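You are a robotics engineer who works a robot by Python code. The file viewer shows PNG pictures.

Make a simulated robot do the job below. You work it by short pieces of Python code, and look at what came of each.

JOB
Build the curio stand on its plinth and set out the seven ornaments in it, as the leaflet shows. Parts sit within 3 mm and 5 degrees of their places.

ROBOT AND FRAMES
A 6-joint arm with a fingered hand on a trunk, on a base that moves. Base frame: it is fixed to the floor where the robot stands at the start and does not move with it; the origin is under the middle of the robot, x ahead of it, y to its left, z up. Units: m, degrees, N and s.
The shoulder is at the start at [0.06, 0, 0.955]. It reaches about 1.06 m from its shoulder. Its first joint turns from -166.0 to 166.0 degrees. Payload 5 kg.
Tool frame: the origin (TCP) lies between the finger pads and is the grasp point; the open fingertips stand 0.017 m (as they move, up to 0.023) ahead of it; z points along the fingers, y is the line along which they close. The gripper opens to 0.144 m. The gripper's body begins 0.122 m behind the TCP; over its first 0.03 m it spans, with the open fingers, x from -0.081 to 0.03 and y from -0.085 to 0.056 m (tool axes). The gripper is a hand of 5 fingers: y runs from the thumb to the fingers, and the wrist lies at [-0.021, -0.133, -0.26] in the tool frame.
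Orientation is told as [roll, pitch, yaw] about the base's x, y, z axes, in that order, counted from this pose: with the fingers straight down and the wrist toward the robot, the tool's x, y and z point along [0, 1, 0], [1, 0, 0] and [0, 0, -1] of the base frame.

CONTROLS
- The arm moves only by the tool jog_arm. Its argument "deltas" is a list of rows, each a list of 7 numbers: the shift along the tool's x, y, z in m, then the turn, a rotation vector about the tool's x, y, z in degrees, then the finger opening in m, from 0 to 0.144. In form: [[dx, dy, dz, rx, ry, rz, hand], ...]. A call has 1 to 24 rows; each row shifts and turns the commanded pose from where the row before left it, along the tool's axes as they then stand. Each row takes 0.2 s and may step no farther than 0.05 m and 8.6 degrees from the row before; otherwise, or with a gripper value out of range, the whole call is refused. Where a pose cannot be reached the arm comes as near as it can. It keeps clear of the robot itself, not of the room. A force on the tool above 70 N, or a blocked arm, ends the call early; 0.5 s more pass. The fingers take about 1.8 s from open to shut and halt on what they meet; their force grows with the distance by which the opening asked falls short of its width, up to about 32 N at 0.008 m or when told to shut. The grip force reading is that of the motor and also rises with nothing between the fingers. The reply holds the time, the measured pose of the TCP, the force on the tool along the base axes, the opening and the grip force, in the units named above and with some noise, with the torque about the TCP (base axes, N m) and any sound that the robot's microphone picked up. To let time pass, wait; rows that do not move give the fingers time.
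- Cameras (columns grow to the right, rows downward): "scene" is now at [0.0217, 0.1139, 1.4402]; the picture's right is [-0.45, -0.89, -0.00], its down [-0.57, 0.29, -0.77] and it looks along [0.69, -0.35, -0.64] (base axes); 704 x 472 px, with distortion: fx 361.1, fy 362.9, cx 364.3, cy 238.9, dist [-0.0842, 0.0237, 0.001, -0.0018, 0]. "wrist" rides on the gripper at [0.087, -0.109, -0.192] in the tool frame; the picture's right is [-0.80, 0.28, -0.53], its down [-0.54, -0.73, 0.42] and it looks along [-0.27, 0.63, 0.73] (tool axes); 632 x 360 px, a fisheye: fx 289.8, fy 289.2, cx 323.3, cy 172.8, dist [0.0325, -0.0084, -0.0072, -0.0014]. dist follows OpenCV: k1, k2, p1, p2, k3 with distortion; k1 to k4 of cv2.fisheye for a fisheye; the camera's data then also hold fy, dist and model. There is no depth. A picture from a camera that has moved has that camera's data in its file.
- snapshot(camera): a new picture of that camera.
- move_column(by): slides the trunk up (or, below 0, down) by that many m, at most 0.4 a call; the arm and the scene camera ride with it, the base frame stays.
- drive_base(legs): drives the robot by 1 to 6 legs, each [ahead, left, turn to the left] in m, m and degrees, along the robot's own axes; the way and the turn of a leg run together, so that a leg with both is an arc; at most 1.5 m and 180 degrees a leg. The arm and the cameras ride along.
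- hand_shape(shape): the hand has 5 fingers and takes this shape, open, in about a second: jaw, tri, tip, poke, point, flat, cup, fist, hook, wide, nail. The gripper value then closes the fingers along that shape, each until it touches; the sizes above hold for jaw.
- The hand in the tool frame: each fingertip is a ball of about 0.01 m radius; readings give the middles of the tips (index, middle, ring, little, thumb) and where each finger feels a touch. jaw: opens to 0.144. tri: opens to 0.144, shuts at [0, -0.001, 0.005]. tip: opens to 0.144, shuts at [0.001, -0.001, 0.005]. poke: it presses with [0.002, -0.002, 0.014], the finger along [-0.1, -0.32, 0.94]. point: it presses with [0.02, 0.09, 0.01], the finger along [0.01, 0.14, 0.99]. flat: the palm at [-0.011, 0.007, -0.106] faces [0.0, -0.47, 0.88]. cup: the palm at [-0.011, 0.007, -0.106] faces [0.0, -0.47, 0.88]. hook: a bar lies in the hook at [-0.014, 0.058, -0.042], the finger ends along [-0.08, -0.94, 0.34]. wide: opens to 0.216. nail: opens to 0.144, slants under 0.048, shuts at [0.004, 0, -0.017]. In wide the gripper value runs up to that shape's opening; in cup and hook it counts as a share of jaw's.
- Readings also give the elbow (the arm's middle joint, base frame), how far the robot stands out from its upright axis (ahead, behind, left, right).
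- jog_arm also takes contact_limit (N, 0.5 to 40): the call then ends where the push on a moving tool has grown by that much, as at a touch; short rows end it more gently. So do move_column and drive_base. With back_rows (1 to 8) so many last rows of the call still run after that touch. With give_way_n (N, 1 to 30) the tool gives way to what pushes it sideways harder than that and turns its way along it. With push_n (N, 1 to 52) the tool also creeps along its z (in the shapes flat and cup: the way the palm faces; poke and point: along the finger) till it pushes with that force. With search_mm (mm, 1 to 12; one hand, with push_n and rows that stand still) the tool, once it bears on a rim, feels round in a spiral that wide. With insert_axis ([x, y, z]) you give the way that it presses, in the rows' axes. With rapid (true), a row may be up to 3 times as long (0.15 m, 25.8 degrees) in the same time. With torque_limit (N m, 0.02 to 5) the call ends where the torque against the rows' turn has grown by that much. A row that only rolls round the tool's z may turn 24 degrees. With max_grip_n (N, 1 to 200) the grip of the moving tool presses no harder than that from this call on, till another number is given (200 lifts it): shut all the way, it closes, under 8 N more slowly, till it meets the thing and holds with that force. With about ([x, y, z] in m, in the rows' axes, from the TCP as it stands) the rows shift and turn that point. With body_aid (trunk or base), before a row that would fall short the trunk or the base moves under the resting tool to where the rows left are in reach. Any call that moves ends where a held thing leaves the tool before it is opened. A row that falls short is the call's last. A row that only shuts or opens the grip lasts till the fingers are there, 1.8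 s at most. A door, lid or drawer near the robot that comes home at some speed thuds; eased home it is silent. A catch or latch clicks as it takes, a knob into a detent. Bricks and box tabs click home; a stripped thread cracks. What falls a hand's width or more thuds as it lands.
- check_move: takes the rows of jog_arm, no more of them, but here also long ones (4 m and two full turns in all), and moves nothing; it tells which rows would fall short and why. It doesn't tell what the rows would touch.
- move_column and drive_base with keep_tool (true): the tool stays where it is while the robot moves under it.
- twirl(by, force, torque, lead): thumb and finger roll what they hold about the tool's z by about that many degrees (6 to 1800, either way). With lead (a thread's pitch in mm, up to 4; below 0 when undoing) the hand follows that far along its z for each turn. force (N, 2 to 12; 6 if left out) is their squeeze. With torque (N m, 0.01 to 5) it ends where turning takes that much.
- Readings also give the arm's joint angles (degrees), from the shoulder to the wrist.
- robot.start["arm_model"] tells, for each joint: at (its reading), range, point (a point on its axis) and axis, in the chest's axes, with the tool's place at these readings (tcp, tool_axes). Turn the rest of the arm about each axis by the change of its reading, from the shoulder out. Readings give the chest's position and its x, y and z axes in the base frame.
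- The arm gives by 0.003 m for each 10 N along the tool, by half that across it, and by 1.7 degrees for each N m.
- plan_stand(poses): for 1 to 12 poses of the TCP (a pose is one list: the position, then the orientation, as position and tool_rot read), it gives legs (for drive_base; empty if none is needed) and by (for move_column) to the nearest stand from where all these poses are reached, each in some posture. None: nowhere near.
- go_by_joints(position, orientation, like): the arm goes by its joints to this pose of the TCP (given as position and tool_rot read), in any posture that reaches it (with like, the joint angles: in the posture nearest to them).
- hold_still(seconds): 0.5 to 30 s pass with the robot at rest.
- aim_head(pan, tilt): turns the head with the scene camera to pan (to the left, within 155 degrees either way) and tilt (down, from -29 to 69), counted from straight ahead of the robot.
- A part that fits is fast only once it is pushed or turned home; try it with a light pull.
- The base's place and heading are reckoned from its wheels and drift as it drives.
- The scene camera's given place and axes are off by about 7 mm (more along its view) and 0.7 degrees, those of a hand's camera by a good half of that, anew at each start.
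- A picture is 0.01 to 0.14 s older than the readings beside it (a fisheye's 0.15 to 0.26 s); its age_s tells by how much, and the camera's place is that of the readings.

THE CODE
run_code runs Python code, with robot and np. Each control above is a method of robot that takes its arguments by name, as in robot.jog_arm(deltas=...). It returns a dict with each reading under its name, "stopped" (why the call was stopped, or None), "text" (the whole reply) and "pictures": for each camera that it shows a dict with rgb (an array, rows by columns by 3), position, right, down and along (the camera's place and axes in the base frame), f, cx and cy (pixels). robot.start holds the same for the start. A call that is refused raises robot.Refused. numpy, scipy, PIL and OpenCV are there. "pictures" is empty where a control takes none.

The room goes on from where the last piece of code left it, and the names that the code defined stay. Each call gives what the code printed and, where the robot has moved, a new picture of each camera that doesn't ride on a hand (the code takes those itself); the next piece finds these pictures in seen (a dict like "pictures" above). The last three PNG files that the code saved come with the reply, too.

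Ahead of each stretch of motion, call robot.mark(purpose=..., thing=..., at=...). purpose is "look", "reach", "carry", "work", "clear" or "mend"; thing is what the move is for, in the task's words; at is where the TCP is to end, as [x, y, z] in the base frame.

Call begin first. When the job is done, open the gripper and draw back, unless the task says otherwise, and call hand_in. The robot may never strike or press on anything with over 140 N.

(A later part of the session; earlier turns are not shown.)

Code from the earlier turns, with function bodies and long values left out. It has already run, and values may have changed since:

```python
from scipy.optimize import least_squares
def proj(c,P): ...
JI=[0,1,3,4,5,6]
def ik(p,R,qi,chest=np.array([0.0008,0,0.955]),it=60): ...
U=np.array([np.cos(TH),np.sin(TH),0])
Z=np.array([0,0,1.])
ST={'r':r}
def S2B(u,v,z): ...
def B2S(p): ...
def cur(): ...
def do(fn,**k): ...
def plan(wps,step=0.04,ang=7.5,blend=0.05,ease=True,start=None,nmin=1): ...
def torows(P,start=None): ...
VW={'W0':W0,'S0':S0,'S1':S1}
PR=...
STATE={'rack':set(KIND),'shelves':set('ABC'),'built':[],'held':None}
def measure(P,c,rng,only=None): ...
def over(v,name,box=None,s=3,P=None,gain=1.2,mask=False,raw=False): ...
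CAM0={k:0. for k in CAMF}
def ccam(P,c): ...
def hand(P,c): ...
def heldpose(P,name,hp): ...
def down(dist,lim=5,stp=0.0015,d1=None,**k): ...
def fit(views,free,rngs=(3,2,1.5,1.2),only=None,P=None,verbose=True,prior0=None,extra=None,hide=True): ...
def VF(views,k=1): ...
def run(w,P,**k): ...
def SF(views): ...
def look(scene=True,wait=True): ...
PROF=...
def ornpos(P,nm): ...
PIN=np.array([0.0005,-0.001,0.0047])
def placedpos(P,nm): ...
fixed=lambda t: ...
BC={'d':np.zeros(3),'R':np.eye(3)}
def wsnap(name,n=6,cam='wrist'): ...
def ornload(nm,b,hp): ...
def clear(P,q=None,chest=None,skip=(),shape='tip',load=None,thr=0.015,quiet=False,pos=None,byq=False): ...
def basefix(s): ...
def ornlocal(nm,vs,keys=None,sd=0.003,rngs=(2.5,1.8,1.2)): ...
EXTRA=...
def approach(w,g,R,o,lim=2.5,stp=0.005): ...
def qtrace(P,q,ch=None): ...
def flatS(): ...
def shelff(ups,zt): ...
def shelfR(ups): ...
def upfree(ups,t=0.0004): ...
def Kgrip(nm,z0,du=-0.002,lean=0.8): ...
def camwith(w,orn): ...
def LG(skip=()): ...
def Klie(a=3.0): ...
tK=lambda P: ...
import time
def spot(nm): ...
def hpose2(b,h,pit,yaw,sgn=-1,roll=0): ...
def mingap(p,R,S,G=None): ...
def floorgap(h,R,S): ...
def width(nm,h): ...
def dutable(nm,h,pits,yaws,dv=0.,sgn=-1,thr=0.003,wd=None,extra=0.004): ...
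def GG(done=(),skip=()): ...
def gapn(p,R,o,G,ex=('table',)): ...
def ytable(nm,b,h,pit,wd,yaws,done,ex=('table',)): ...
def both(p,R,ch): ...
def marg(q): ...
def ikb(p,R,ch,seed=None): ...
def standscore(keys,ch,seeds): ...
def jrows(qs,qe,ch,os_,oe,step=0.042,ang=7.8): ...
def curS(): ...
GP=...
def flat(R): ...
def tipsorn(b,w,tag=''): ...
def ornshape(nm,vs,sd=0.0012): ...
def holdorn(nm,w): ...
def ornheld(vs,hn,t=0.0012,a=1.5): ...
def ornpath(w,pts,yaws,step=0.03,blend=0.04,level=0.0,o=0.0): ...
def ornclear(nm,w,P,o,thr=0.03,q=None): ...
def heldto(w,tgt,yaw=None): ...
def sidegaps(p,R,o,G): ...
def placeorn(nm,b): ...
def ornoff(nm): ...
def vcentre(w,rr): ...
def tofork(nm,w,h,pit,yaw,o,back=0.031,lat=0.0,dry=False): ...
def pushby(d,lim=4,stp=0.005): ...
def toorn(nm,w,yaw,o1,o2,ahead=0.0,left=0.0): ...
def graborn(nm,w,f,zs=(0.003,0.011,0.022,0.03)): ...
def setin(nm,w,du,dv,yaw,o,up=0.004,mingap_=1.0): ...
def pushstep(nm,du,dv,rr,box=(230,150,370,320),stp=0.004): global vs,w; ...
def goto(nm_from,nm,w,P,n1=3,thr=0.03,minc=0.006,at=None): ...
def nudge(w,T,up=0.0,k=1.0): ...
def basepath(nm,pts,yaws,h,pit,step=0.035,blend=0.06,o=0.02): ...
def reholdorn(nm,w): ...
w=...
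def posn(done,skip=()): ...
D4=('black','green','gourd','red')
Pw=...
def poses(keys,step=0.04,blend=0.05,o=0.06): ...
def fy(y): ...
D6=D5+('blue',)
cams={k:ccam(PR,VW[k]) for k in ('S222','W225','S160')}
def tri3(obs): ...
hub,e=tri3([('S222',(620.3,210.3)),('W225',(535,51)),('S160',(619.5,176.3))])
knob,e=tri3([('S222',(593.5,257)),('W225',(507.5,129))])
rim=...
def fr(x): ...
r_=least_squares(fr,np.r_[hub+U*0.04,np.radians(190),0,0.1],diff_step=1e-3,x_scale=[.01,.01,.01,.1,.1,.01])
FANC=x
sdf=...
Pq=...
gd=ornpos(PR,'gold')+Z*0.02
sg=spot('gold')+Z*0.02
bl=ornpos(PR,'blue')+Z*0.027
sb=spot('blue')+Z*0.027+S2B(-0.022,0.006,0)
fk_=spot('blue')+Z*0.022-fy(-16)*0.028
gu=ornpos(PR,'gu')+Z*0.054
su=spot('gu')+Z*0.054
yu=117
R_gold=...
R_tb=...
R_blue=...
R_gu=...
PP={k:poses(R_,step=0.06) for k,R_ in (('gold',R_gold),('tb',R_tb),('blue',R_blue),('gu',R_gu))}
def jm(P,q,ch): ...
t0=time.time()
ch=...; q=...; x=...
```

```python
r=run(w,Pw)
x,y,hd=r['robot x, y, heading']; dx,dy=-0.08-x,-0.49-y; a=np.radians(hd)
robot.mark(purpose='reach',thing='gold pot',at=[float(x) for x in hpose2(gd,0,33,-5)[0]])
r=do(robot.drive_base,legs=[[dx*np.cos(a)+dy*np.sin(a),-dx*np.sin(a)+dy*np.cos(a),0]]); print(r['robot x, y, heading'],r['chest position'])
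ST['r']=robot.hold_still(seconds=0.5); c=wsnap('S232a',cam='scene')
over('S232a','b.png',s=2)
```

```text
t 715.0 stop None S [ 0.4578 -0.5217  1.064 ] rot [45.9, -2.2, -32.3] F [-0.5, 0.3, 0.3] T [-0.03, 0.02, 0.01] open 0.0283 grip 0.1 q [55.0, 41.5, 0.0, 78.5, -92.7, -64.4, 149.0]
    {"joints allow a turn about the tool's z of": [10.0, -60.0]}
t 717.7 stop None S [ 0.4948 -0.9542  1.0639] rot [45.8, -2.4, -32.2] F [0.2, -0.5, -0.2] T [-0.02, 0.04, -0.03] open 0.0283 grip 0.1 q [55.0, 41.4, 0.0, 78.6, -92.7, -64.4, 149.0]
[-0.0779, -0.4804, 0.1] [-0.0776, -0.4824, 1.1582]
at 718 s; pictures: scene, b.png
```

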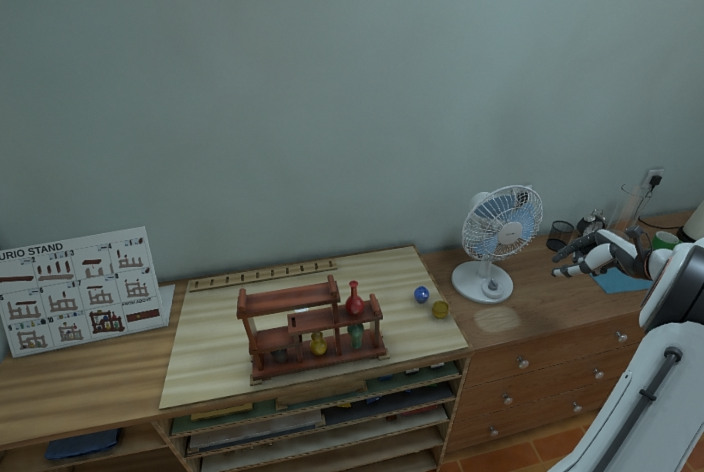

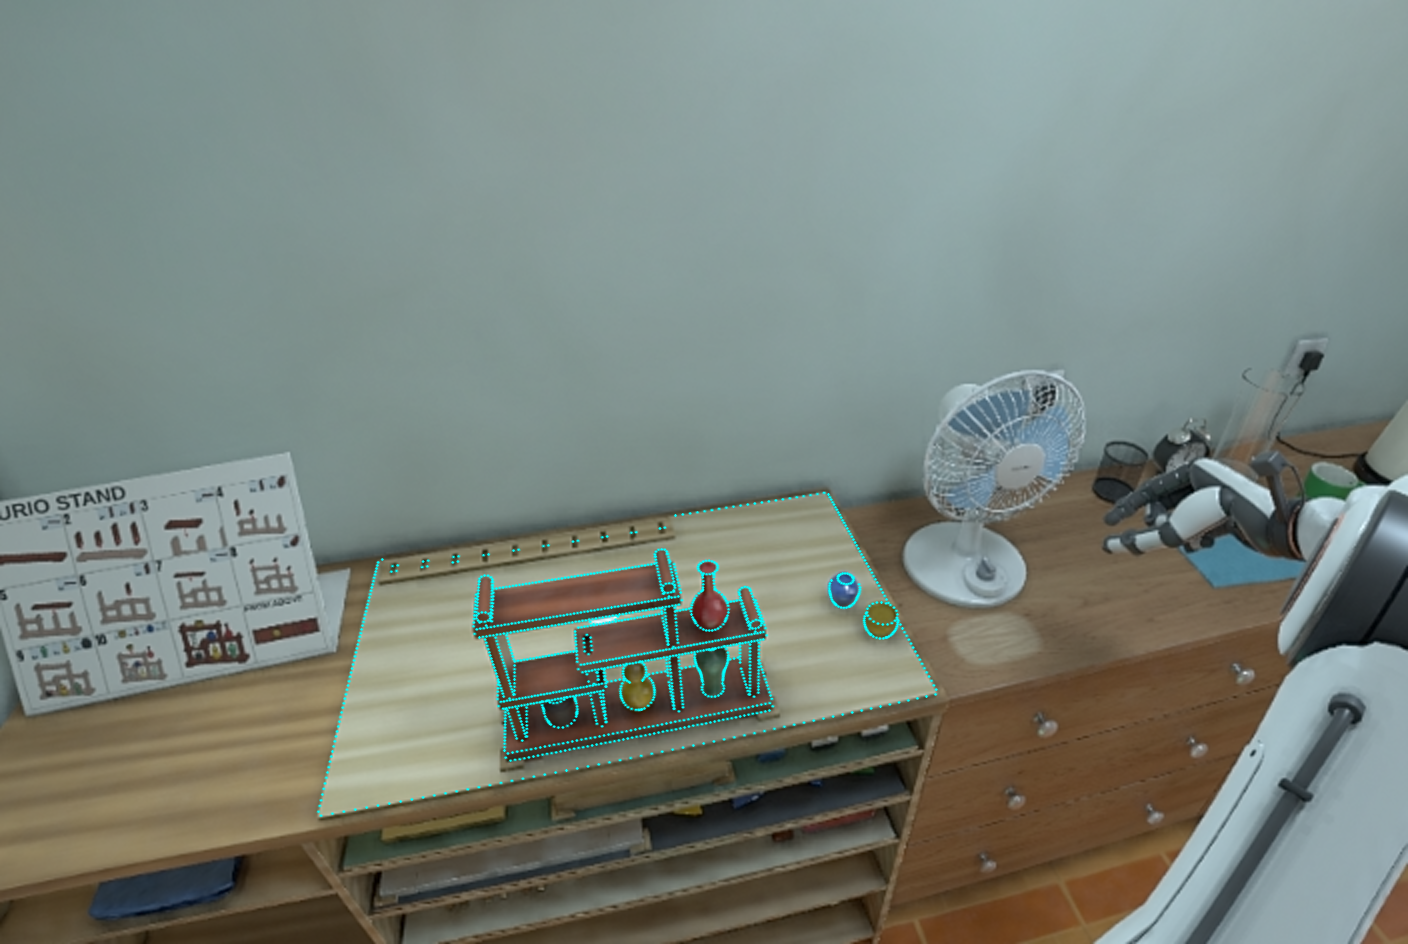

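```python
basefix('S232a')
c=wsnap('S232b',n=20,cam='scene'); fit(['S232b'],SF(['S232b']),rngs=(2,1.5,1.2),prior0=CAM0,only=fixed)
sv3=dict(PR)
for nm in D4: ornlocal(nm,['S232b'],sd=0.002); print(nm,np.round(ornoff(nm)*1e3,1))
over('S232b','b.png',box=(230,268,395,392),s=8,gain=1.6)
PR.update(sv3)
def CH(): return BC['R']@np.array(ST['r']['chest position'])+BC['d']
st=curS(); x0=st[0]+st[1]@PIN
K=[(x0,46,53),(S2B(0.50,-0.78,0.95),52,20),(gd-fy(-5)*0.045+Z*0.025,36,-5)]
ST['o']=0.03
wps=[hpose2(S2B(0.497,-0.87,1.0),0,50,36)+(0.045,),hpose2(S2B(0.50,-0.78,0.95),0,52,20)+(0.06,),hpose2(gd-fy(-5)*0.05+Z*0.025,0,34,-5)+(0.068,)]
P=plan(wps,start=st,step=0.035,ang=6,blend=0.05)
q,best,em=clear(P,thr=0.04); print(np.round(qtrace(P,np.array(ST['r']['joint angles']))[:,[3,4,5,6]]).astype(int).tolist())
if em<1e-3 and min(v[0] for v in best.values())>0.018:
    r=run(st,P)
    vs=look(); w=vs[0]
    over(w,'a.png',s=2,gain=1.4)
```

```text
S232a:857/0.22 extra  
rot deg [ 0.04  0.03 -0.21] shift at stand mm [ 0.5 -0.5  0.4]
S232b:860/0.22 extra  
S232b:26/0.33 extra  blackx 2.2±0.8, blacky -0.1±0.4
black [ 2.1  0.4 -0.6]
S232b:62/0.32 extra  greenx -0.3±0.6, greeny -0.5±0.2
green [-0.8 -0.3 -0.3]
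S232b:52/0.26 extra  gourdx 1.0±0.4, gourdy -0.7±0.2
gourd [ 0.8 -0.3 -0.5]
S232b:71/0.25 extra  redx -1.1±0.4, redy -0.4±0.2
red [-1.5  0.5  0.1]
n 12 ik err 0.0000 q end [  4  33   0 118  90 -41  20] q4 84..129 q5 -90..89 q6 -60..-35 q7 19..144 max step 21 | thumb/table 31@11, index/table 33@11, thumb/gold 35@11, index/gold 35@11
[[85, -90, -60, 145], [95, -83, -53, 137], [104, -73, -47, 128], [112, -60, -43, 117], [120, -42, -41, 104], [126, -22, -41, 91], [129, -2, -39, 79], [130, 17, -37, 66], [128, 38, -35, 52], [125, 60, -36, 38], [121, 80, -39, 25], [118, 90, -41, 20]]
t 721.7 stop None S [ 0.5452 -0.6956  0.8881] rot [33.9, 0.1, -89.3] F [0.1, -0.6, 0.4] T [-0.02, -0.02, 0.01] open 0.0659 grip 0.0 q [4.2, 32.9, 0.0, 118.0, 89.4, -40.6, 19.2]
    {"joints allow a turn about the tool's z of": [50.0, -270.0]}
W232:63/0.09 extra  
   scores [58, 58] corr [-1.2  0.8 -1.1  0.5  1.  -0. ]
at 722 s; pictures: scene, b.png, a.png
```

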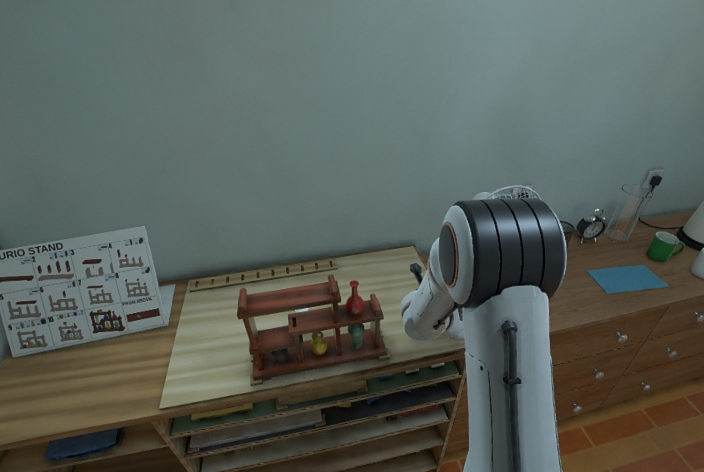

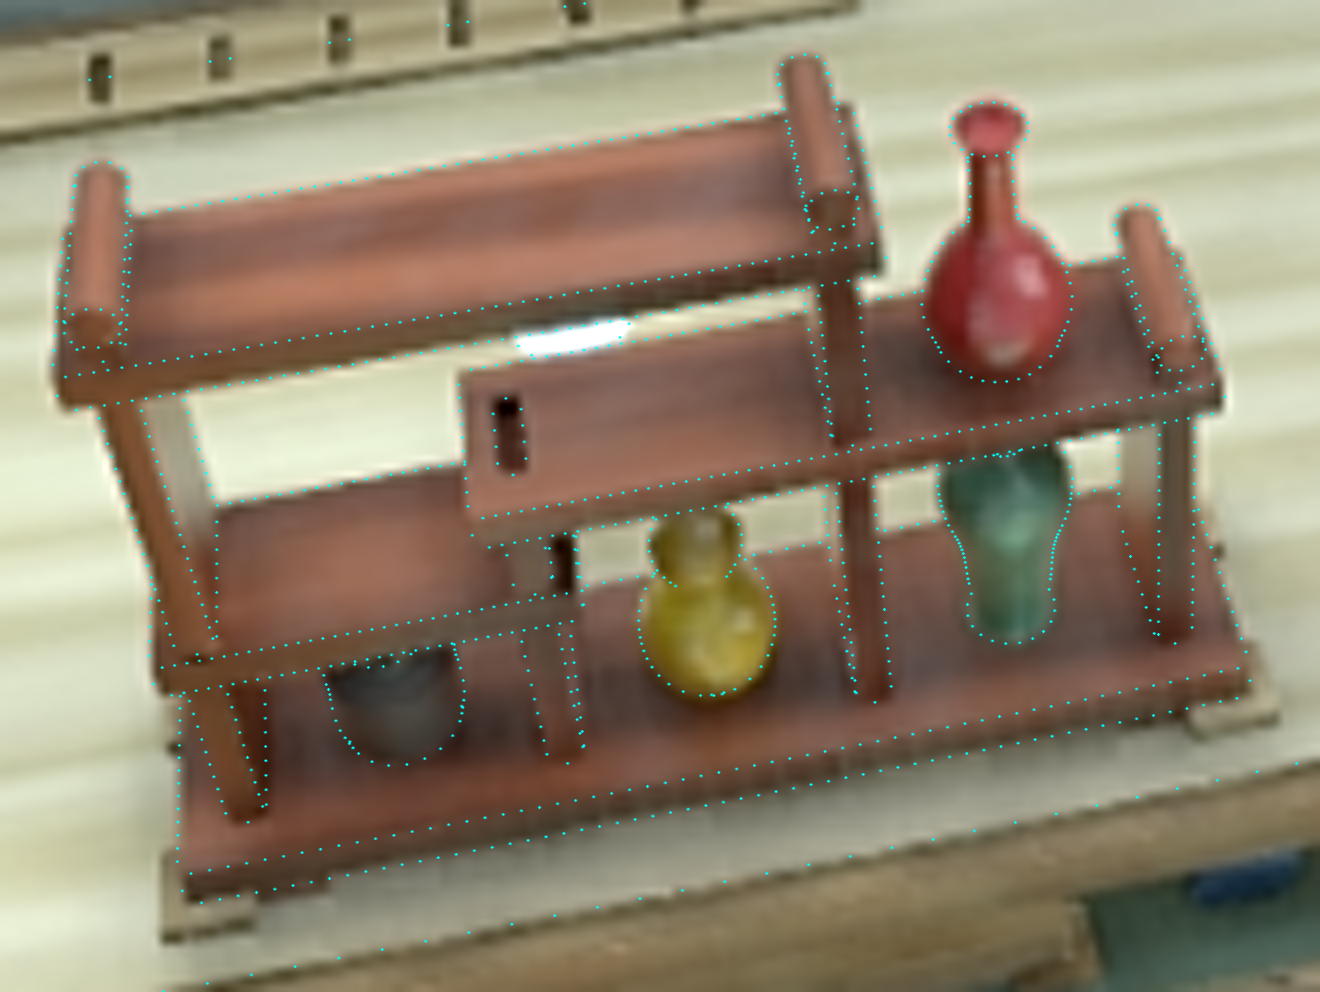

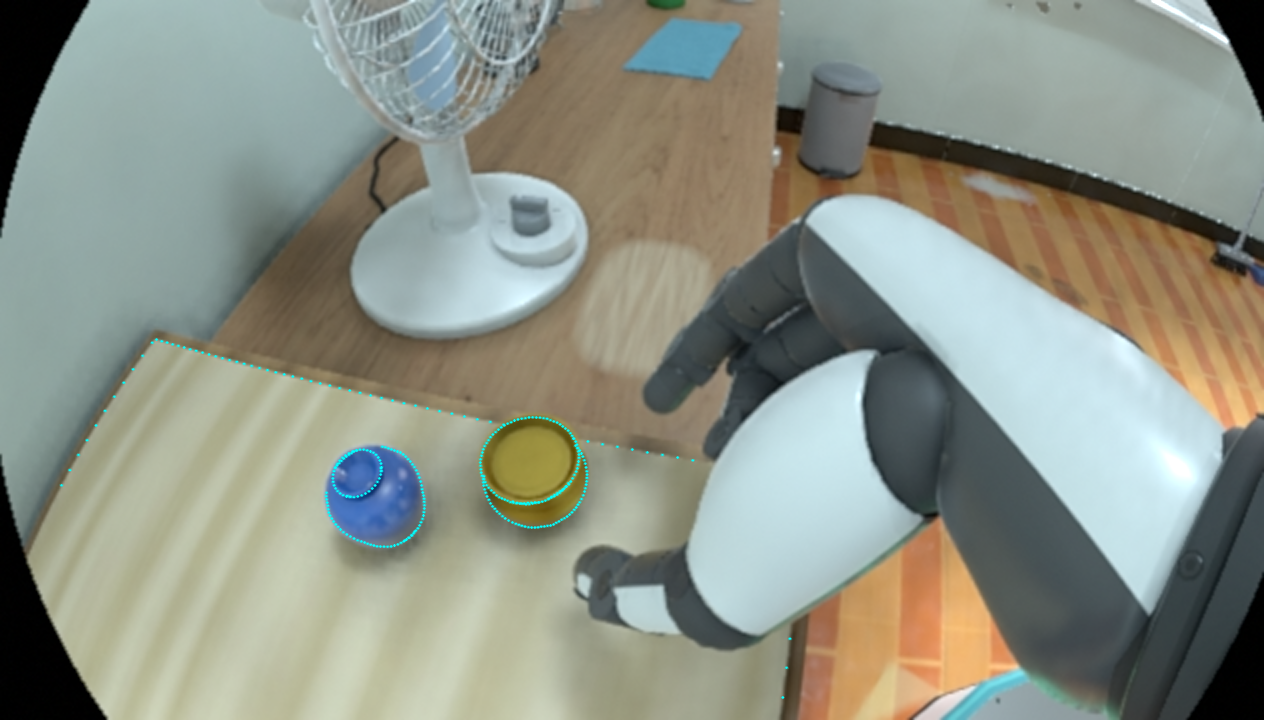

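```python
F={'goldr%d'%i:0.001 for i in range(len(PROF['gold']))}; F.update(goldH=0.001,goldu=0.002,goldv=0.002,blueu=0.002,bluev=0.002,blueH=0.001); F.update({'bluer%d'%i:0.001 for i in range(len(PROF['blue']))}); F.update(VF([w,'W160']))
fit(['W160','W161','S161','S232b',w],F,rngs=(2,1.5,1.2),prior0=CAM0,only=lambda t:t in('gold','blue') or fixed(t))
over(w,'b.png',box=(150,195,310,285),s=6,gain=1.4)
GP['gold']=(0.0205,33)
w,T=toorn('gold',w,-5,0.066,0.064,ahead=0.0)
over(w,'a.png',box=(230,150,390,320),s=4,raw=True,gain=1.5)
```

```text
W160:241/0.29 W161:821/0.40 S161:1070/0.21 S232b:972/0.20 W232:193/0.23 extra  goldr0 16.7±0.3, goldr1 19.6±0.2, goldr2 22.5±0.2, goldr3 24.7±0.1, goldr4 22.8±0.2, goldr5 20.4±0.1, goldr6 22.4±0.1, goldH 36.1±0.3, goldu 596.6±0.2, goldv -702.8±0.2, blueu 665.8±0.3, bluev -669.6±0.2, blueH 49.6±0.3, bluer0 13.3±0.3, bluer1 18.4±0.2, bluer2 21.1±0.1, bluer3 23.3±0.1, bluer4 21.3±0.1, bluer5 15.4±0.1, bluer6 11.0±0.1, bluer7 12.1±0.1
n 6 ik err 0.0000 q end [  4  41   0 107  95 -41  13] q4 107..116 q5 90..95 q6 -40..-40 q7 12..18 max step 2 | thumb/table 7@5, thumb/gold 8@5, index/gold 9@5, index/table 9@5
t 723.9 stop None S [ 0.595  -0.6974  0.865 ] rot [33.4, 0.0, -89.4] F [-0.4, 0.1, 0.0] T [-0.01, -0.01, -0.01] open 0.0639 grip 0.1 q [3.6, 40.9, 0.0, 107.4, 94.5, -40.4, 13.5]
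    {"joints allow a turn about the tool's z of": [50.0, -270.0]}
W233:59/0.10 extra  
   scores [56, 56] corr [-0.   1.1 -0.7  1.1 -0.2 -0.8]
W233:96/0.41 extra  goldu 596.0±0.1, goldv -702.6±0.1
 tips (ahead,left,up) index, thumb [[1.3, -42.5, 20.3], [1.2, 43.7, 21.4]] mid [ 1.3  0.6 20.8] None [0.02, -0.07, 0.05]
at 724 s; pictures: scene, b.png, a.png
```

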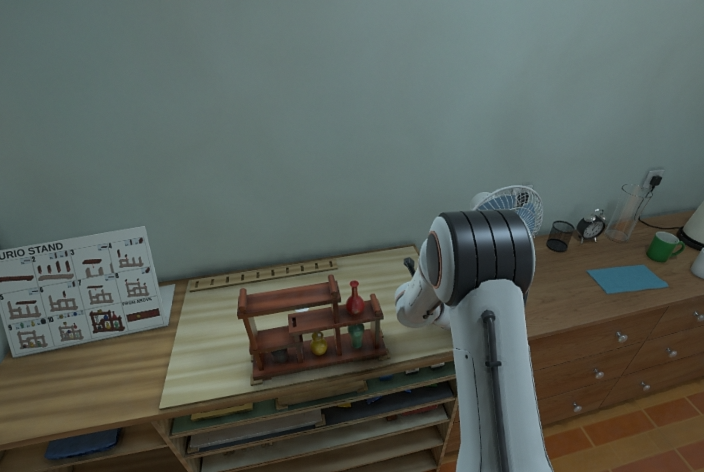

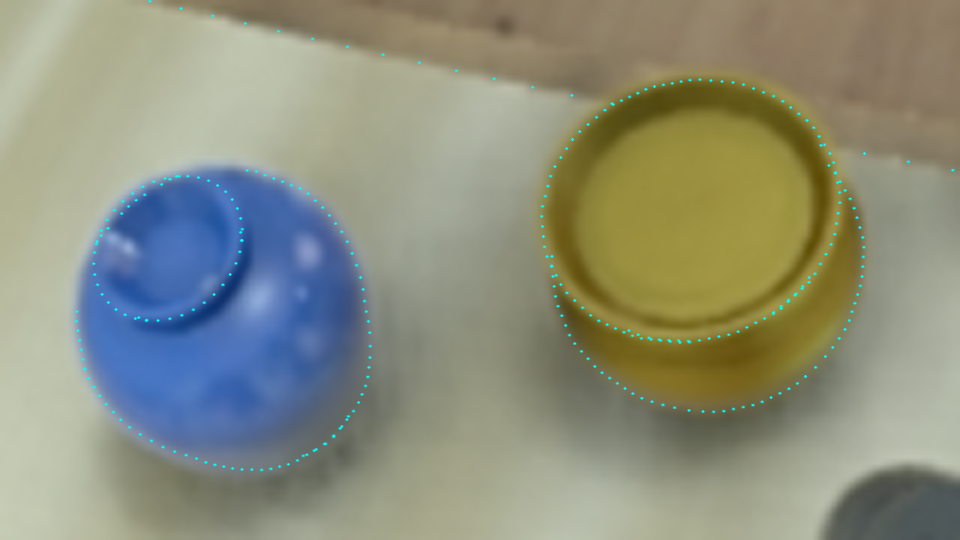

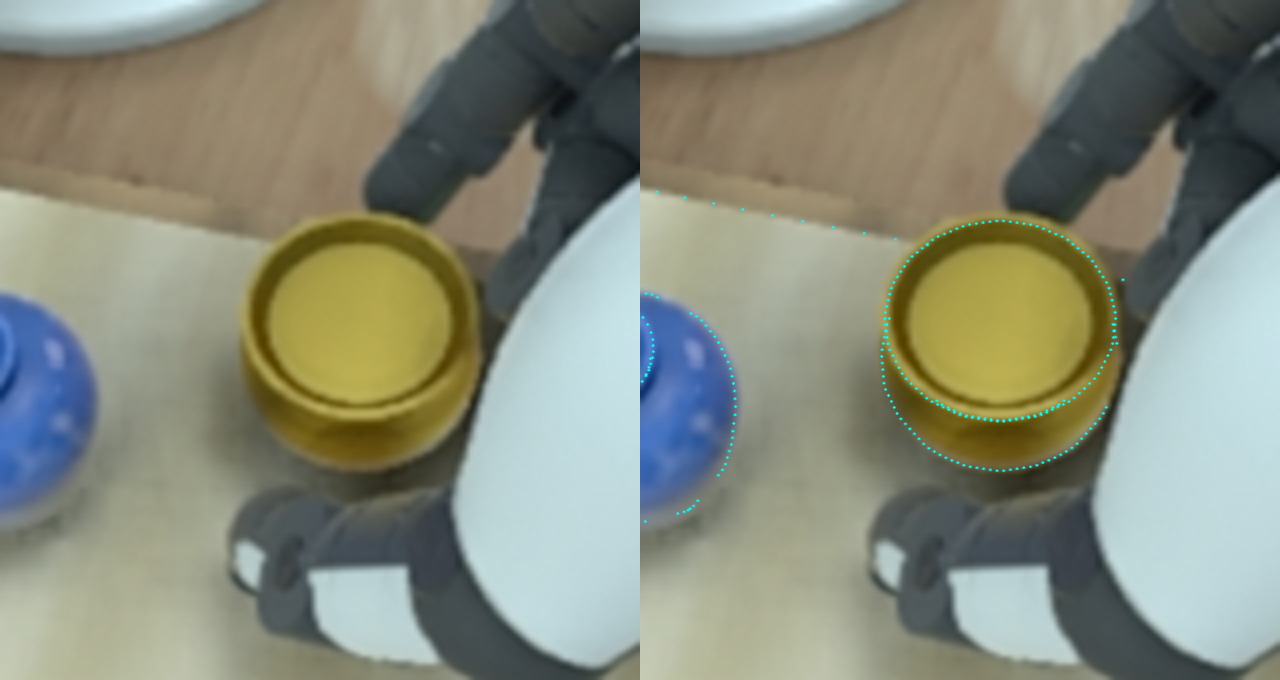

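```python
PR['goldr6']=0.0236; PR['goldH']=0.0368
fit([w,'W232','W160'],{'goldr6':0.0005,'goldH':0.0006,'goldr3':0.0005,'goldr2':0.0005,'goldu':0.001,'goldv':0.001},rngs=(1.0,0.8),only=lambda t:t=='gold')
ornlocal('gold',[w],rngs=(1.0,0.8)); T=tipsorn(ornpos(PR,'gold'),w)
nudge(w,T,up=-0.0012,k=0.8)
w,hn=graborn('gold',w,10); print(ST['r']['fingertips'])
over(w,'a.png',box=(230,150,390,320),s=4,raw=True,gain=1.5)
```

```text
W233:78/0.37 W232:54/0.28 W160:80/0.31 extra  goldr6 23.3±0.1, goldH 37.2±0.3, goldr3 25.0±0.1, goldr2 23.1±0.2, goldu 596.4±0.1, goldv -703.3±0.1
W233:76/0.41 extra  goldu 596.0±0.1, goldv -703.2±0.1
 tips (ahead,left,up) index, thumb [[1.2, -41.8, 20.3], [1.1, 44.4, 21.4]] mid [ 1.2  1.3 20.8] None [0.02, -0.07, 0.05]
t 724.7 stop None S [ 0.5943 -0.6975  0.8619] rot [33.3, 0.1, -89.3] F [0.0, 0.0, 0.3] T [-0.01, 0.01, -0.02] open 0.0639 grip 0.1 q [3.7, 41.0, 0.0, 107.5, 94.1, -40.4, 13.9]
    {"joints allow a turn about the tool's z of": [50.0, -270.0]}
t 726.6 stop None S [ 0.5943 -0.6976  0.8618] rot [33.3, 0.1, -89.3] F [0.5, 0.0, 0.4] T [0.03, -0.01, 0.03] open 0.0438 grip 10.1 q [3.7, 41.0, 0.0, 107.5, 94.1, -40.4, 13.9]
    {'mean force': [0.08, -0.08, 0.03], 'touch': [[0.0003, 0.0237, 0.0052], None, None, None, [-0.0008, -0.0251, 0.003]], "joints allow a turn about the tool's z of": [50.0, -270.0]}
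   tips [[0.0, 0.0303, 0.0058], [-0.0115, -0.0056, -0.0774], [-0.0348, -0.0091, -0.088], [-0.052, -0.0087, -0.0961], [0.0001, -0.034, 0.0037]] [('touch', [[0.0003, 0.0237, 0.0052], None, None, None, [-0.0008, -0.0251, 0.003]])]
t 727.8 stop None S [ 0.5942 -0.6975  0.8912] rot [33.3, 0.2, -89.4] F [-0.4, 0.3, -0.6] T [0.01, 0.03, 0.04] open 0.0436 grip 9.5 q [3.7, 37.3, 0.0, 108.5, 98.0, -40.1, 9.1]
    {'touch': [[0.0004, 0.024, 0.0056], None, None, None, [-0.0008, -0.0256, 0.0051]], "joints allow a turn about the tool's z of": [50.0, -270.0]}
W234:58/0.07 extra  
   scores [57, 57] corr [ 0.   0.4  0.7  0.  -0.1 -0. ]
W234:65/0.44 extra  g22x 0.4±0.1, g22y 1.1±0.2, g22z -0.5±0.4, g22u_a 3.05±0.13, g22v_a -1.70±0.38
  base at [ 595.1 -701.3  867.4] tilt (about u,v) [ 2.9 -2. ] open 0.0436 [[0.0013, 0.0232, 0.0055], None, None, None, [-0.0011, -0.0261, 0.005]] [0.11, 0.22, -1.34]
 tips (ahead,left,up) index, thumb [[0.2, -32.5, 20.2], [-0.6, 31.8, 22.1]] mid [-0.2 -0.4 21.2] [[0.0013, 0.0232, 0.0055], None, None, None, [-0.0011, -0.0261, 0.005]] [0.11, 0.22, -1.34]
[[0.0, 0.0303, 0.0058], [-0.0115, -0.0029, -0.0832], [-0.0351, -0.0073, -0.0938], [-0.0524, -0.0068, -0.1007], [0.0001, -0.034, 0.0037]]
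at 728 s; pictures: scene, a.png
```

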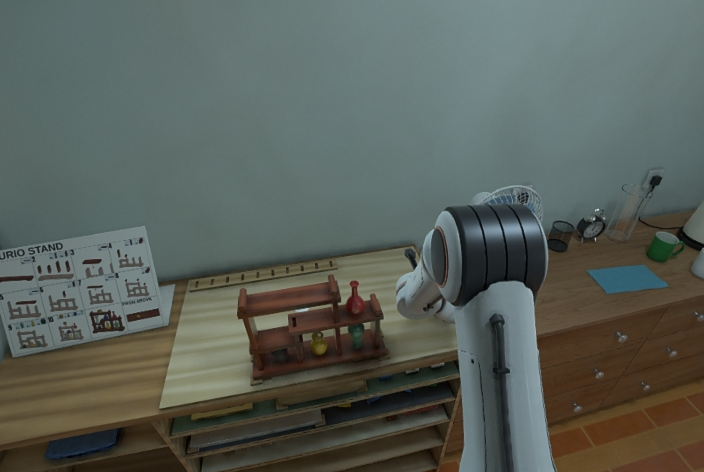

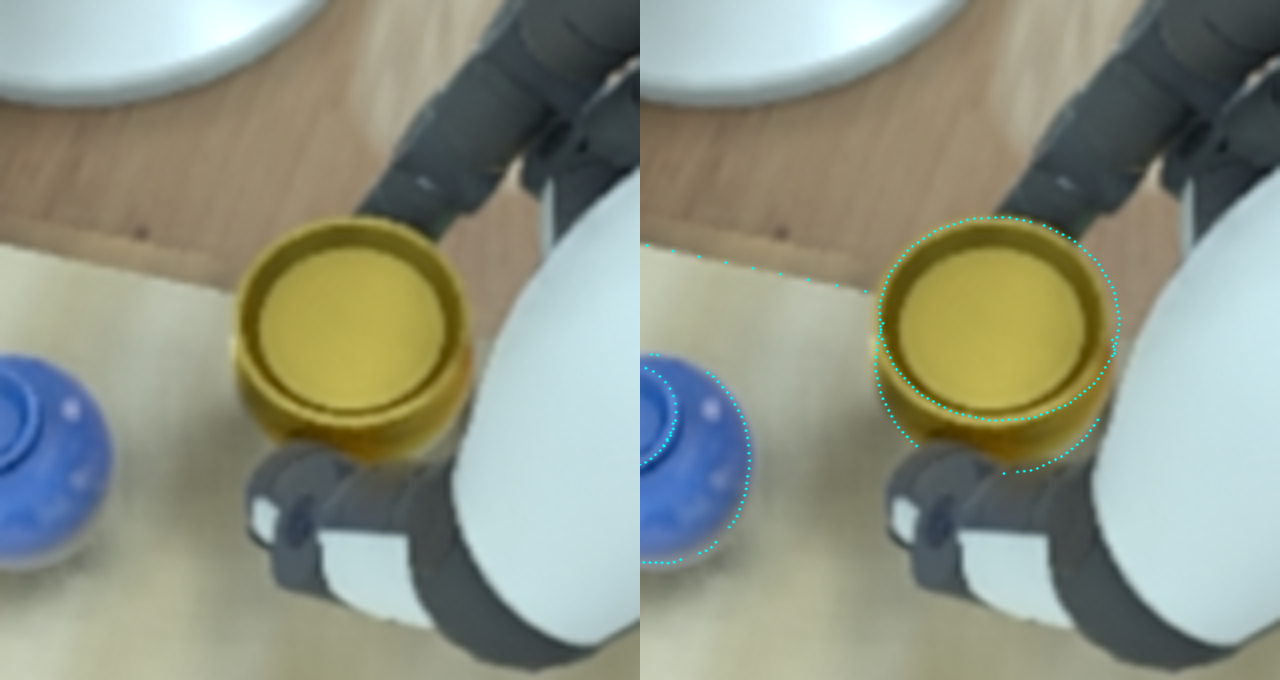

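```python
def multistart(vs,hn,d=0.0015,a=1.0):
    keys=[hn+k for k in ('x','y','z','u_a','v_a')]; base={k:PR[k] for k in keys}; out=[]
    for dx in (-d,0,d):
        for dy in (-d,0,d):
            PR.update({k:0. for k in keys}); PR[hn+'x']=dx; PR[hn+'y']=dy
            fit(vs,{hn+'x':0.001,hn+'y':0.001,hn+'z':0.0006,hn+'u_a':a,hn+'v_a':a},rngs=(1.5,1.0),only=lambda t:t.startswith('held'),verbose=False)
            m=measure(PR,VW[vs[0]],1.5,lambda t:t.startswith('held')); out.append(((m['w']*np.exp(-.5*(m['d']/0.5)**2)).sum(),{k:PR[k] for k in keys}))
    out.sort(key=lambda o:-o[0]); PR.update(out[0][1]); print([round(o[0]) for o in out],{k:round(v*(1 if k.endswith('_a') else 1e3),1) for k,v in out[0][1].items()})
multistart([w],hn)
ph,Rh=hand(PR,VW[w]); b,Rb=heldpose(PR,hn,(ph,Rh)); tipsorn(b,w)
over(w,'b.png',box=(270,190,370,290),s=6,raw=True,gain=1.5)
s=spot('gold')
P=ornpath(w,[S2B(0.49,-0.65,1.0),S2B(0.452,-0.48,1.115),s+Z*0.035-U*0.06,s+Z*0.014],[-5,-3,0,0],step=0.035,blend=0.05)
q,best,em=ornclear('gold',w,P,0.044,thr=0.04)
if em<1e-3 and min(v[0] for v in best.values())>0.011:
    robot.mark(purpose='carry',thing='gold pot',at=[float(x) for x in P[-1][0]-Z*0.014])
    r=run(w,P)
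    vs=look(); w=vs[0]; fit([vs[1]],SF([vs[1]]),rngs=(2,1.5,1.2),prior0=CAM0,only=fixed); b,Rb=ornheld(vs,hn,t=0.0005,a=1); print(np.round(B2S(b-s)*1e3,1))
    over(w,'a.png',s=2,gain=1.4)
```

```text
[46, 43, 30, 27, 27, 27, 26, 22, 21] {'g22x': 1.0, 'g22y': 1.6, 'g22z': -0.0, 'g22u_a': -0.6, 'g22v_a': 1.0}
 tips (ahead,left,up) index, thumb [[0.9, -31.4, 19.8], [0.0, 32.9, 21.8]] mid [ 0.5  0.7 20.8] [[0.0013, 0.0232, 0.0055], None, None, None, [-0.0011, -0.0261, 0.005]] [0.11, 0.22, -1.34]
n 19 ik err 0.0000 q end [-42  20   0  98 154 -86   5] q4 98..129 q5 99..155 q6 -88..-40 q7 -7..8 max step 5 | load/yA 13@18, thumb/yA 21@18, index/yA 23@18, load/yK3i 32@13, load/yK3 37@13
t 733.2 stop None S [ 0.5337 -0.284   1.1096] rot [33.3, 0.0, -85.0] F [-0.6, 0.5, -0.7] T [-0.05, -0.04, 0.01] open 0.0428 grip 9.8 q [-41.9, 20.3, 0.0, 97.9, 153.5, -85.7, 4.9]
    {'touch': [[-0.0006, 0.024, 0.0053], None, None, None, [-0.0019, -0.0252, 0.0046]], "joints allow a turn about the tool's z of": [10.0, -110.0]}
W235:330/0.21 extra  
   scores [272, 271] corr [-3.7  1.2  0.5  1.2  1.4 -0.1]
S235:259/0.18 extra  
W235:69/0.37 S235:0/0.00 extra  g22x 1.4±0.1, g22y 1.7±0.2, g22z 0.0±0.2, g22u_a -0.25±0.39, g22v_a 0.94±0.38
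  base at [ 535.4 -288.  1085.2] tilt (about u,v) [-0.2  0.9] open 0.0428 [[-0.0001, 0.0249, 0.0045], None, None, None, [-0.0007, -0.0253, 0.0051]] [-0.42, 0.43, -1.43]
 tips (ahead,left,up) index, thumb [[0.4, -31.8, 19.8], [-0.0, 32.7, 21.4]] mid [ 0.2  0.5 20.6] [[-0.0001, 0.0249, 0.0045], None, None, None, [-0.0007, -0.0253, 0.0051]] [-0.42, 0.43, -1.43]
[ 2.6  0.4 13.1]
at 734 s; pictures: scene, b.png, a.png
```

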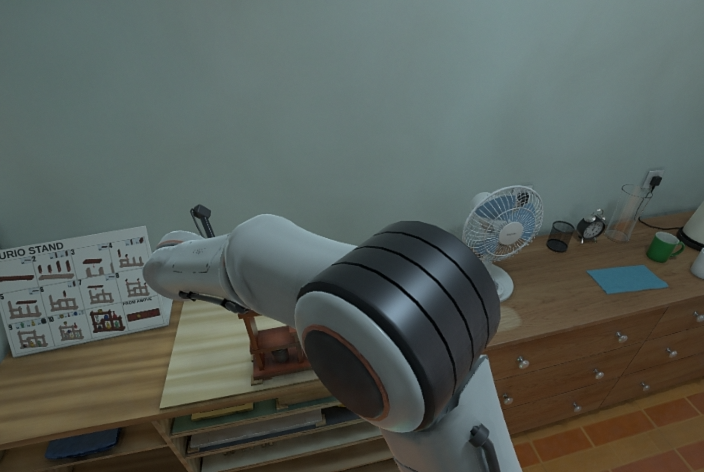

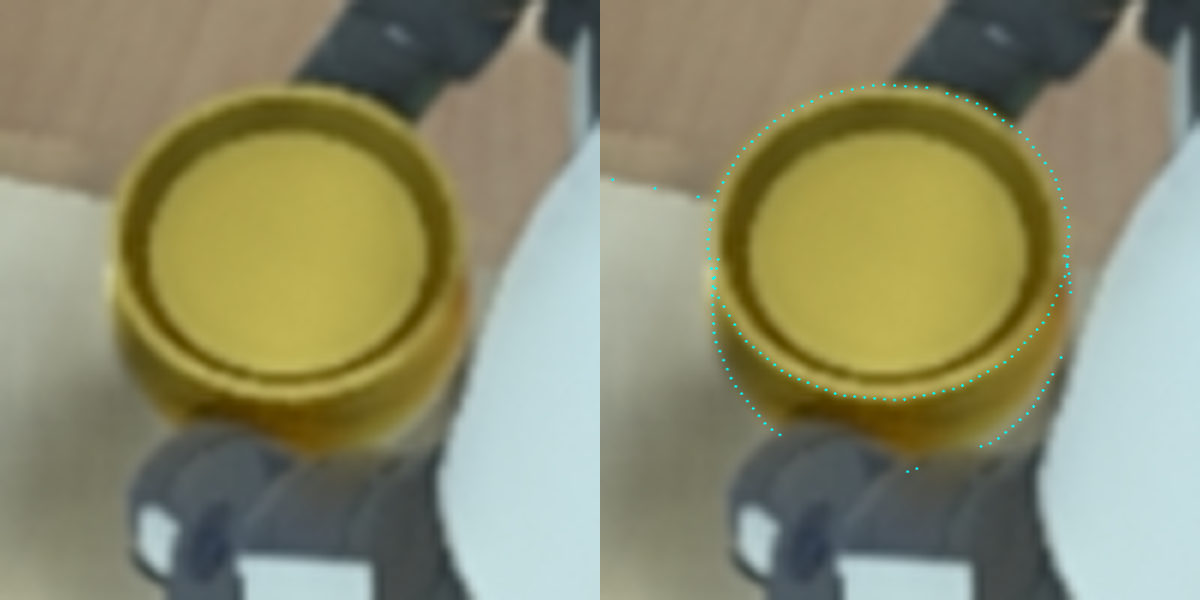

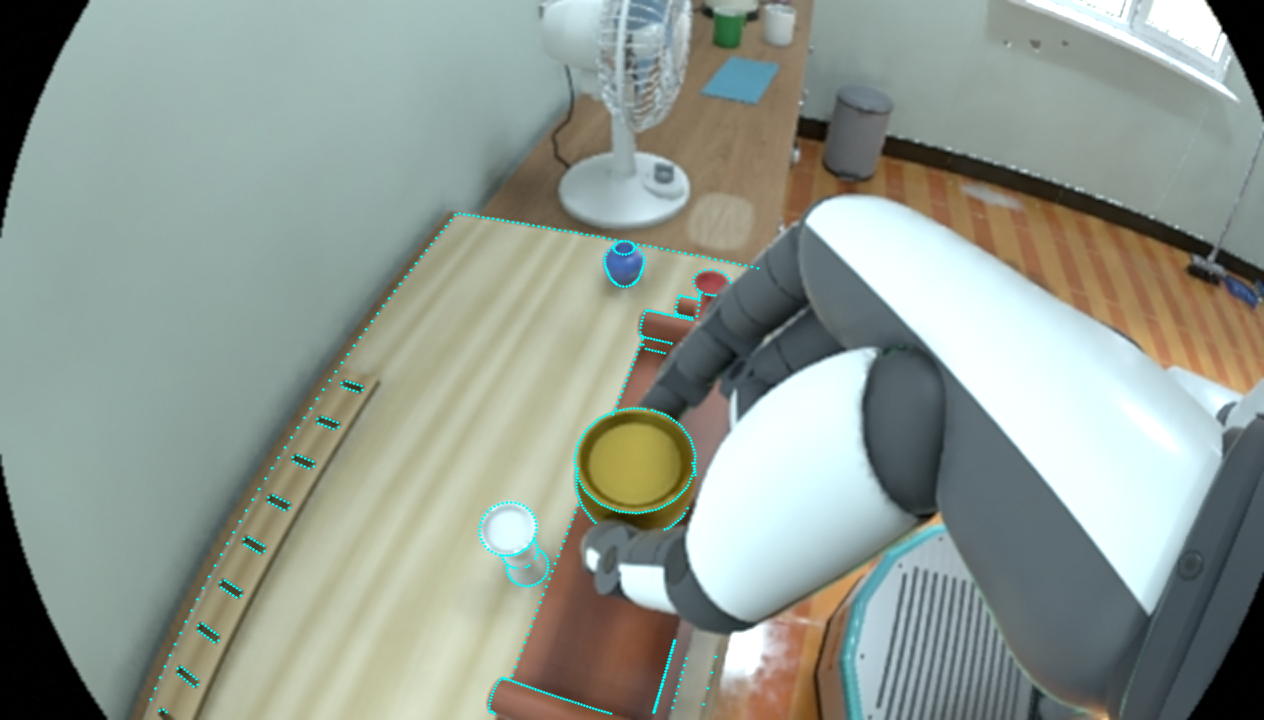

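```python
def finedown(nm,w,up=0.004,bias=(0,0)):
    s=spot(nm); g,Rg=heldto(w,s+Z*up)
    r=approach(w,g,Rg,0.0,lim=2.5,stp=0.004)
    vs=look(scene=False); w=vs[0]; b,Rb=ornheld(vs,STATE['hname'],t=0.0004,a=0.6); d=B2S(b-s); print('hover',np.round(d*1e3,1))
    e=np.array([-d[0]+bias[0],-d[1]+bias[1],0])
    if np.abs(e).max()>0.004: print('off; not lowering'); return w,b
    r=down(d[2]+0.003,lim=1.8,stp=0.0013,d1=tuple(e))
    vs=look(scene=False); w=vs[0]; b,Rb=ornheld(vs,STATE['hname'],t=0.0004,a=0.6); print('down',np.round(B2S(b-s)*1e3,1))
    return w,b
w,b=finedown('gold',w,bias=(0,0.0004))
over(w,'a.png',box=(230,150,390,360),s=3,raw=True,gain=1.5)
```

```text
t 734.8 stop None S [ 0.5291 -0.2843  1.1011] rot [33.3, 0.0, -85.0] F [0.4, -0.5, -1.0] T [0.01, -0.02, -0.02] open 0.0438 grip 10.1 q [-42.1, 20.4, 0.0, 99.1, 152.9, -84.9, 5.8]
    {'touch': [[-0.0002, 0.0239, 0.0054], None, None, None, [-0.0017, -0.0249, 0.0038]], "joints allow a turn about the tool's z of": [10.0, -110.0]}
W236:333/0.21 extra  
   scores [262, 261] corr [-2.8  1.3 -0.8  1.6  1.5 -0.2]
W236:68/0.53 extra  g22x 0.9±0.1, g22y 1.6±0.1, g22z 0.1±0.2, g22u_a -0.22±0.34, g22v_a 0.70±0.38
  base at [ 531.1 -288.2 1076.5] tilt (about u,v) [-0.2  0.7] open 0.044 [[-0.0001, 0.0236, 0.0051], None, None, None, [-0.0018, -0.0244, 0.0036]] [-0.38, 0.2, -1.53]
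 tips (ahead,left,up) index, thumb [[0.8, -31.6, 19.8], [-1.3, 32.9, 20.7]] mid [-0.3  0.6 20.2] [[-0.0001, 0.0236, 0.0051], None, None, None, [-0.0018, -0.0244, 0.0036]] [-0.38, 0.2, -1.53]
hover [-1.6  0.2  4.5]
t 737.5 stop stopped in row 7: the force on the tool changed by as much as was asked; the commanded pose now lies on the row's line, as far along as the tool got S [ 0.529  -0.2841  1.0949] rot [33.4, 0.1, -84.9] F [-0.2, -0.5, 0.1] T [0.0, 0.02, 0.0] open 0.0441 grip 10.5 q [-42.1, 21.1, 0.0, 99.0, 152.5, -84.3, 6.1]
    {'touch': [[-0.0002, 0.0239, 0.0053], None, None, None, [0.0001, -0.0259, 0.0038]], "joints allow a turn about the tool's z of": [10.0, -110.0], 'stopped in row 7': "the force on the tool changed by as much as was asked; the commanded pose now lies on the row's line, as far along as the tool got"}
    moved [-0.1  0.2 -6.1]
W237:354/0.22 extra  
   scores [271, 271] corr [-3.9 -0.5 -0.4  0.8 -0.1  0.1]
W237:61/0.39 extra  g22x 0.9±0.1, g22y 1.1±0.1, g22z 0.1±0.2, g22u_a -0.19±0.35, g22v_a 1.06±0.37
  base at [ 532.3 -287.8 1070.1] tilt (about u,v) [-0.1  1. ] open 0.0441 [[-0.0001, 0.0237, 0.0054], None, None, None, [-0.0014, -0.0248, 0.0043]] [-0.08, -0.06, 0.45]
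 tips (ahead,left,up) index, thumb [[0.9, -31.2, 19.7], [-0.3, 33.4, 21.4]] mid [ 0.3  1.1 20.5] [[-0.0001, 0.0237, 0.0054], None, None, None, [-0.0014, -0.0248, 0.0043]] [-0.08, -0.06, 0.45]
down [-0.4  0.6 -2. ]
at 738 s; pictures: scene, a.png
```

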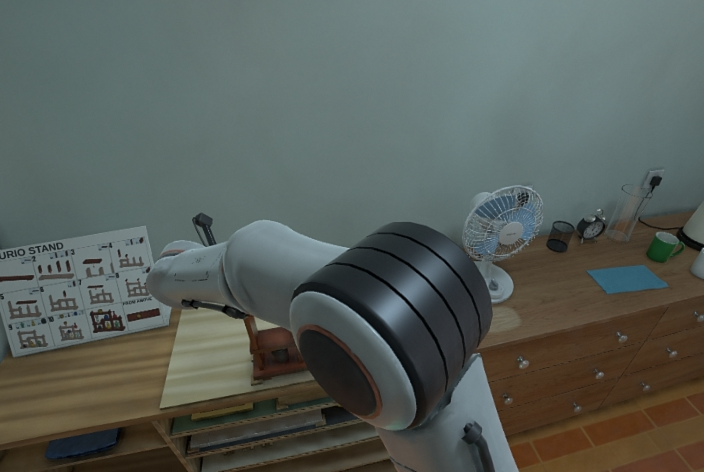

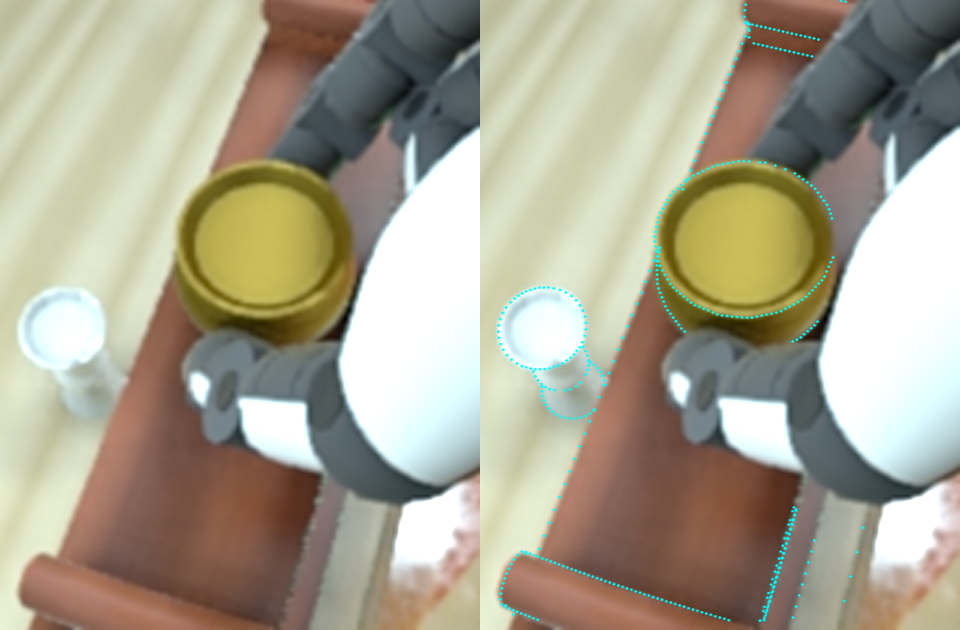

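```python
p,R=cur(); robot.mark(purpose='clear',thing='gold pot',at=[float(x) for x in p-U*0.07+Z*0.03]); r=do(robot.jog_arm,deltas=torows([(p,R,0.052),(p,R,0.062)])); ST['o']=0.062
placeorn('gold',b+S2B(-0.0003,0.001,0))
vs=look(scene=False); w=vs[0]; ornlocal('gold',vs,rngs=(1.5,1.0)); print(np.round(ornoff('gold')*1e3,1),ST['r']['opening']); T=tipsorn(placedpos(PR,'gold'),w)
over(w,'a.png',box=(230,150,390,360),s=3,raw=True,gain=1.5)
ph,Rh=hand(PR,VW[w]); gG,RG=hpose2(ornpos(PR,'blue'),*GP['blue'],10); hv=gG-flat(RG)*0.05+Z*0.015
wps=[(ph-U*0.075+Z*0.03,Rh,0.062),hpose2(S2B(0.455,-0.50,1.125),0,36,0)+(0.062,),hpose2(S2B(0.51,-0.67,0.99),0,44,3)+(0.064,),(hv,RG,0.064)]
P=[(ph-U*0.003+Z*0.002,Rh,0.062)]+plan(wps,start=(ph-U*0.003+Z*0.002,Rh),step=0.038,blend=0.05)
q,best,em=clear(P,thr=0.04); clear([(gG,RG,0.062)],q,thr=0.04)
```

```text
t 739.9 stop None S [ 0.529  -0.284   1.0948] rot [33.4, 0.0, -84.9] F [-0.7, 0.2, 0.4] T [0.0, -0.04, 0.02] open 0.0607 grip 0.1 q [-42.1, 21.1, 0.0, 99.0, 152.5, -84.4, 6.1]
    {'mean force': [-0.12, 0.17, 0.17], "joints allow a turn about the tool's z of": [10.0, -110.0]}
W238:345/0.27 extra  
   scores [259, 258] corr [-3.6 -0.7 -0.2  1.   0.1  0. ]
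W238:67/0.49 extra  goldx -0.3±0.1, goldy 0.8±0.1
[-0.5  1.8  0. ] 0.0607
 tips (ahead,left,up) index, thumb [[1.1, -43.0, 17.6], [-0.3, 39.8, 19.7]] mid [ 0.4 -1.6 18.6] None [-0.12, -0.25, -0.11]
n 19 ik err 0.0000 q end [  9  40   0 116  43 -42  58] q4 99..136 q5 42..155 q6 -87..-37 q7 -5..58 max step 14 | thumb/gold 6@0, thumb/yA 7@0, index/gold 8@0, index/yA 9@0, middle/gold 20@0, little/table 26@18, thumb/table 28@18, index/table 30@18, thumb/blue 33@18, index/blue 33@18, thumb/yK1i 33@0, ring/gold 33@0, index/yK3i 36@0, thumb/yK1 37@0, index/yK3 38@0, ring/table 39@18
n 1 ik err 0.0000 q end [  6  46   0 107  48 -40  53] q4 106..106 q5 47..47 q6 -39..-39 q7 52..52 max step 0 | thumb/blue 9@0, index/blue 9@0, little/table 11@0, thumb/table 13@0, index/table 15@0, middle/blue 22@0, ring/table 24@0, ring/blue 35@0, palm/table 35@0, middle/table 40@0
at 740 s; pictures: scene, a.png
```

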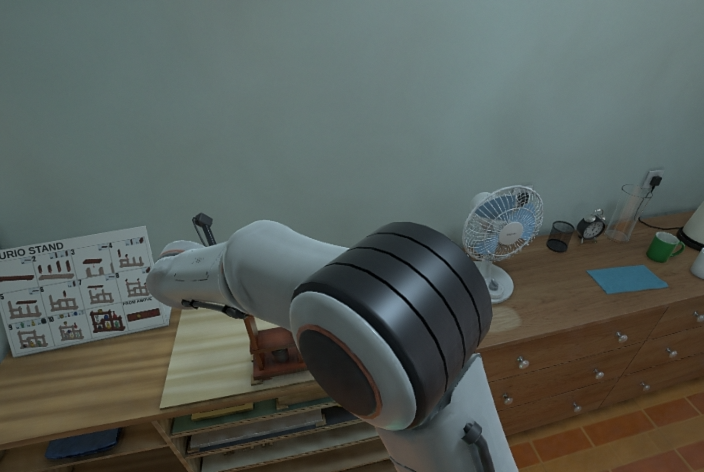

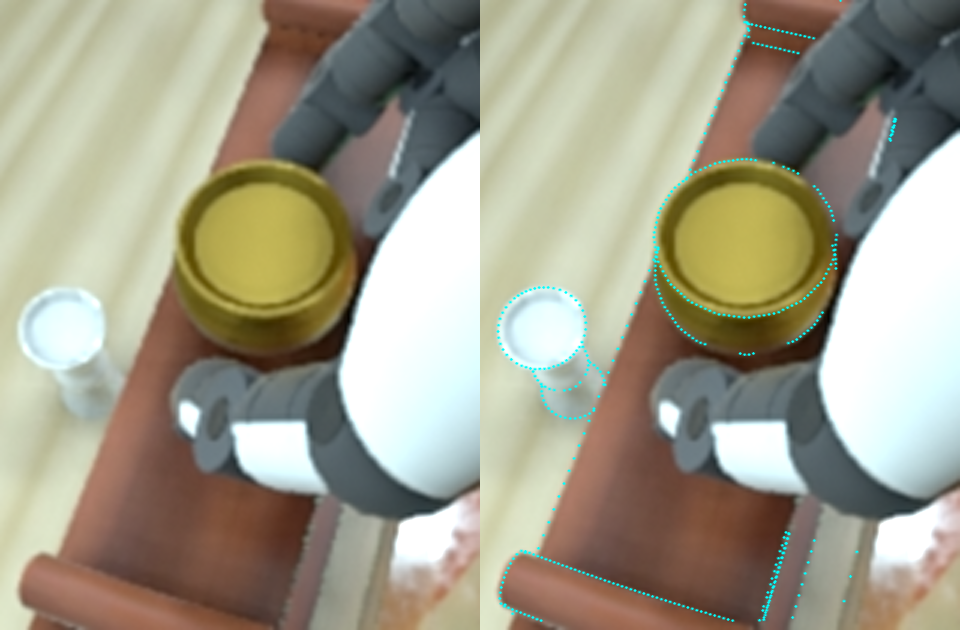

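```python
r=goto('gold pot','blue jar',w,P,at=gG,minc=0.004)
vs=look(); w=vs[0]
print(ornlocal('blue',vs)); T=tipsorn(ornpos(PR,'blue'),w)
over(w,'a.png')
over(vs[1],'b.png')
```

```text
n 18 ik err 0.0000 q end [  9  40   0 116  43 -42  58] q4 102..136 q5 42..155 q6 -87..-37 q7 -5..58 max step 14 | thumb/gold 12@0, index/gold 14@0, thumb/yA 14@0, index/yA 16@0, little/table 26@17, thumb/table 28@17
t 741.5 stop None S [ 0.4738 -0.2859  1.1182] rot [33.5, 0.1, -84.9] F [0.6, -0.4, -0.6] T [-0.02, -0.01, -0.02] open 0.0607 grip 0.0 q [-45.8, 12.8, 0.0, 107.0, 154.9, -87.7, 9.3]
    {"joints allow a turn about the tool's z of": [10.0, -110.0]}
t 745.3 stop None S [ 0.6122 -0.6762  0.8842] rot [47.9, -0.1, -74.4] F [-1.2, 0.3, -0.6] T [0.01, -0.01, -0.03] open 0.0614 grip 0.0 q [8.6, 39.8, 0.0, 116.7, 42.3, -42.5, 58.3]
    {"joints allow a turn about the tool's z of": [30.0, -270.0]}
W239:71/0.12 extra  
   scores [68, 68] corr [-0.3 -0.2 -0.4  0.2  0.1 -0.2]
W239:64/0.35 S239:6/0.03 extra  blueu 664.9±0.1, bluev -669.6±0.1
None
 tips (ahead,left,up) index, thumb [[-49.5, -43.4, 40.3], [-50.8, 40.9, 41.7]] mid [-50.1  -1.3  41. ] None [-0.15, 0.21, -0.32]
at 746 s; pictures: scene, a.png
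```

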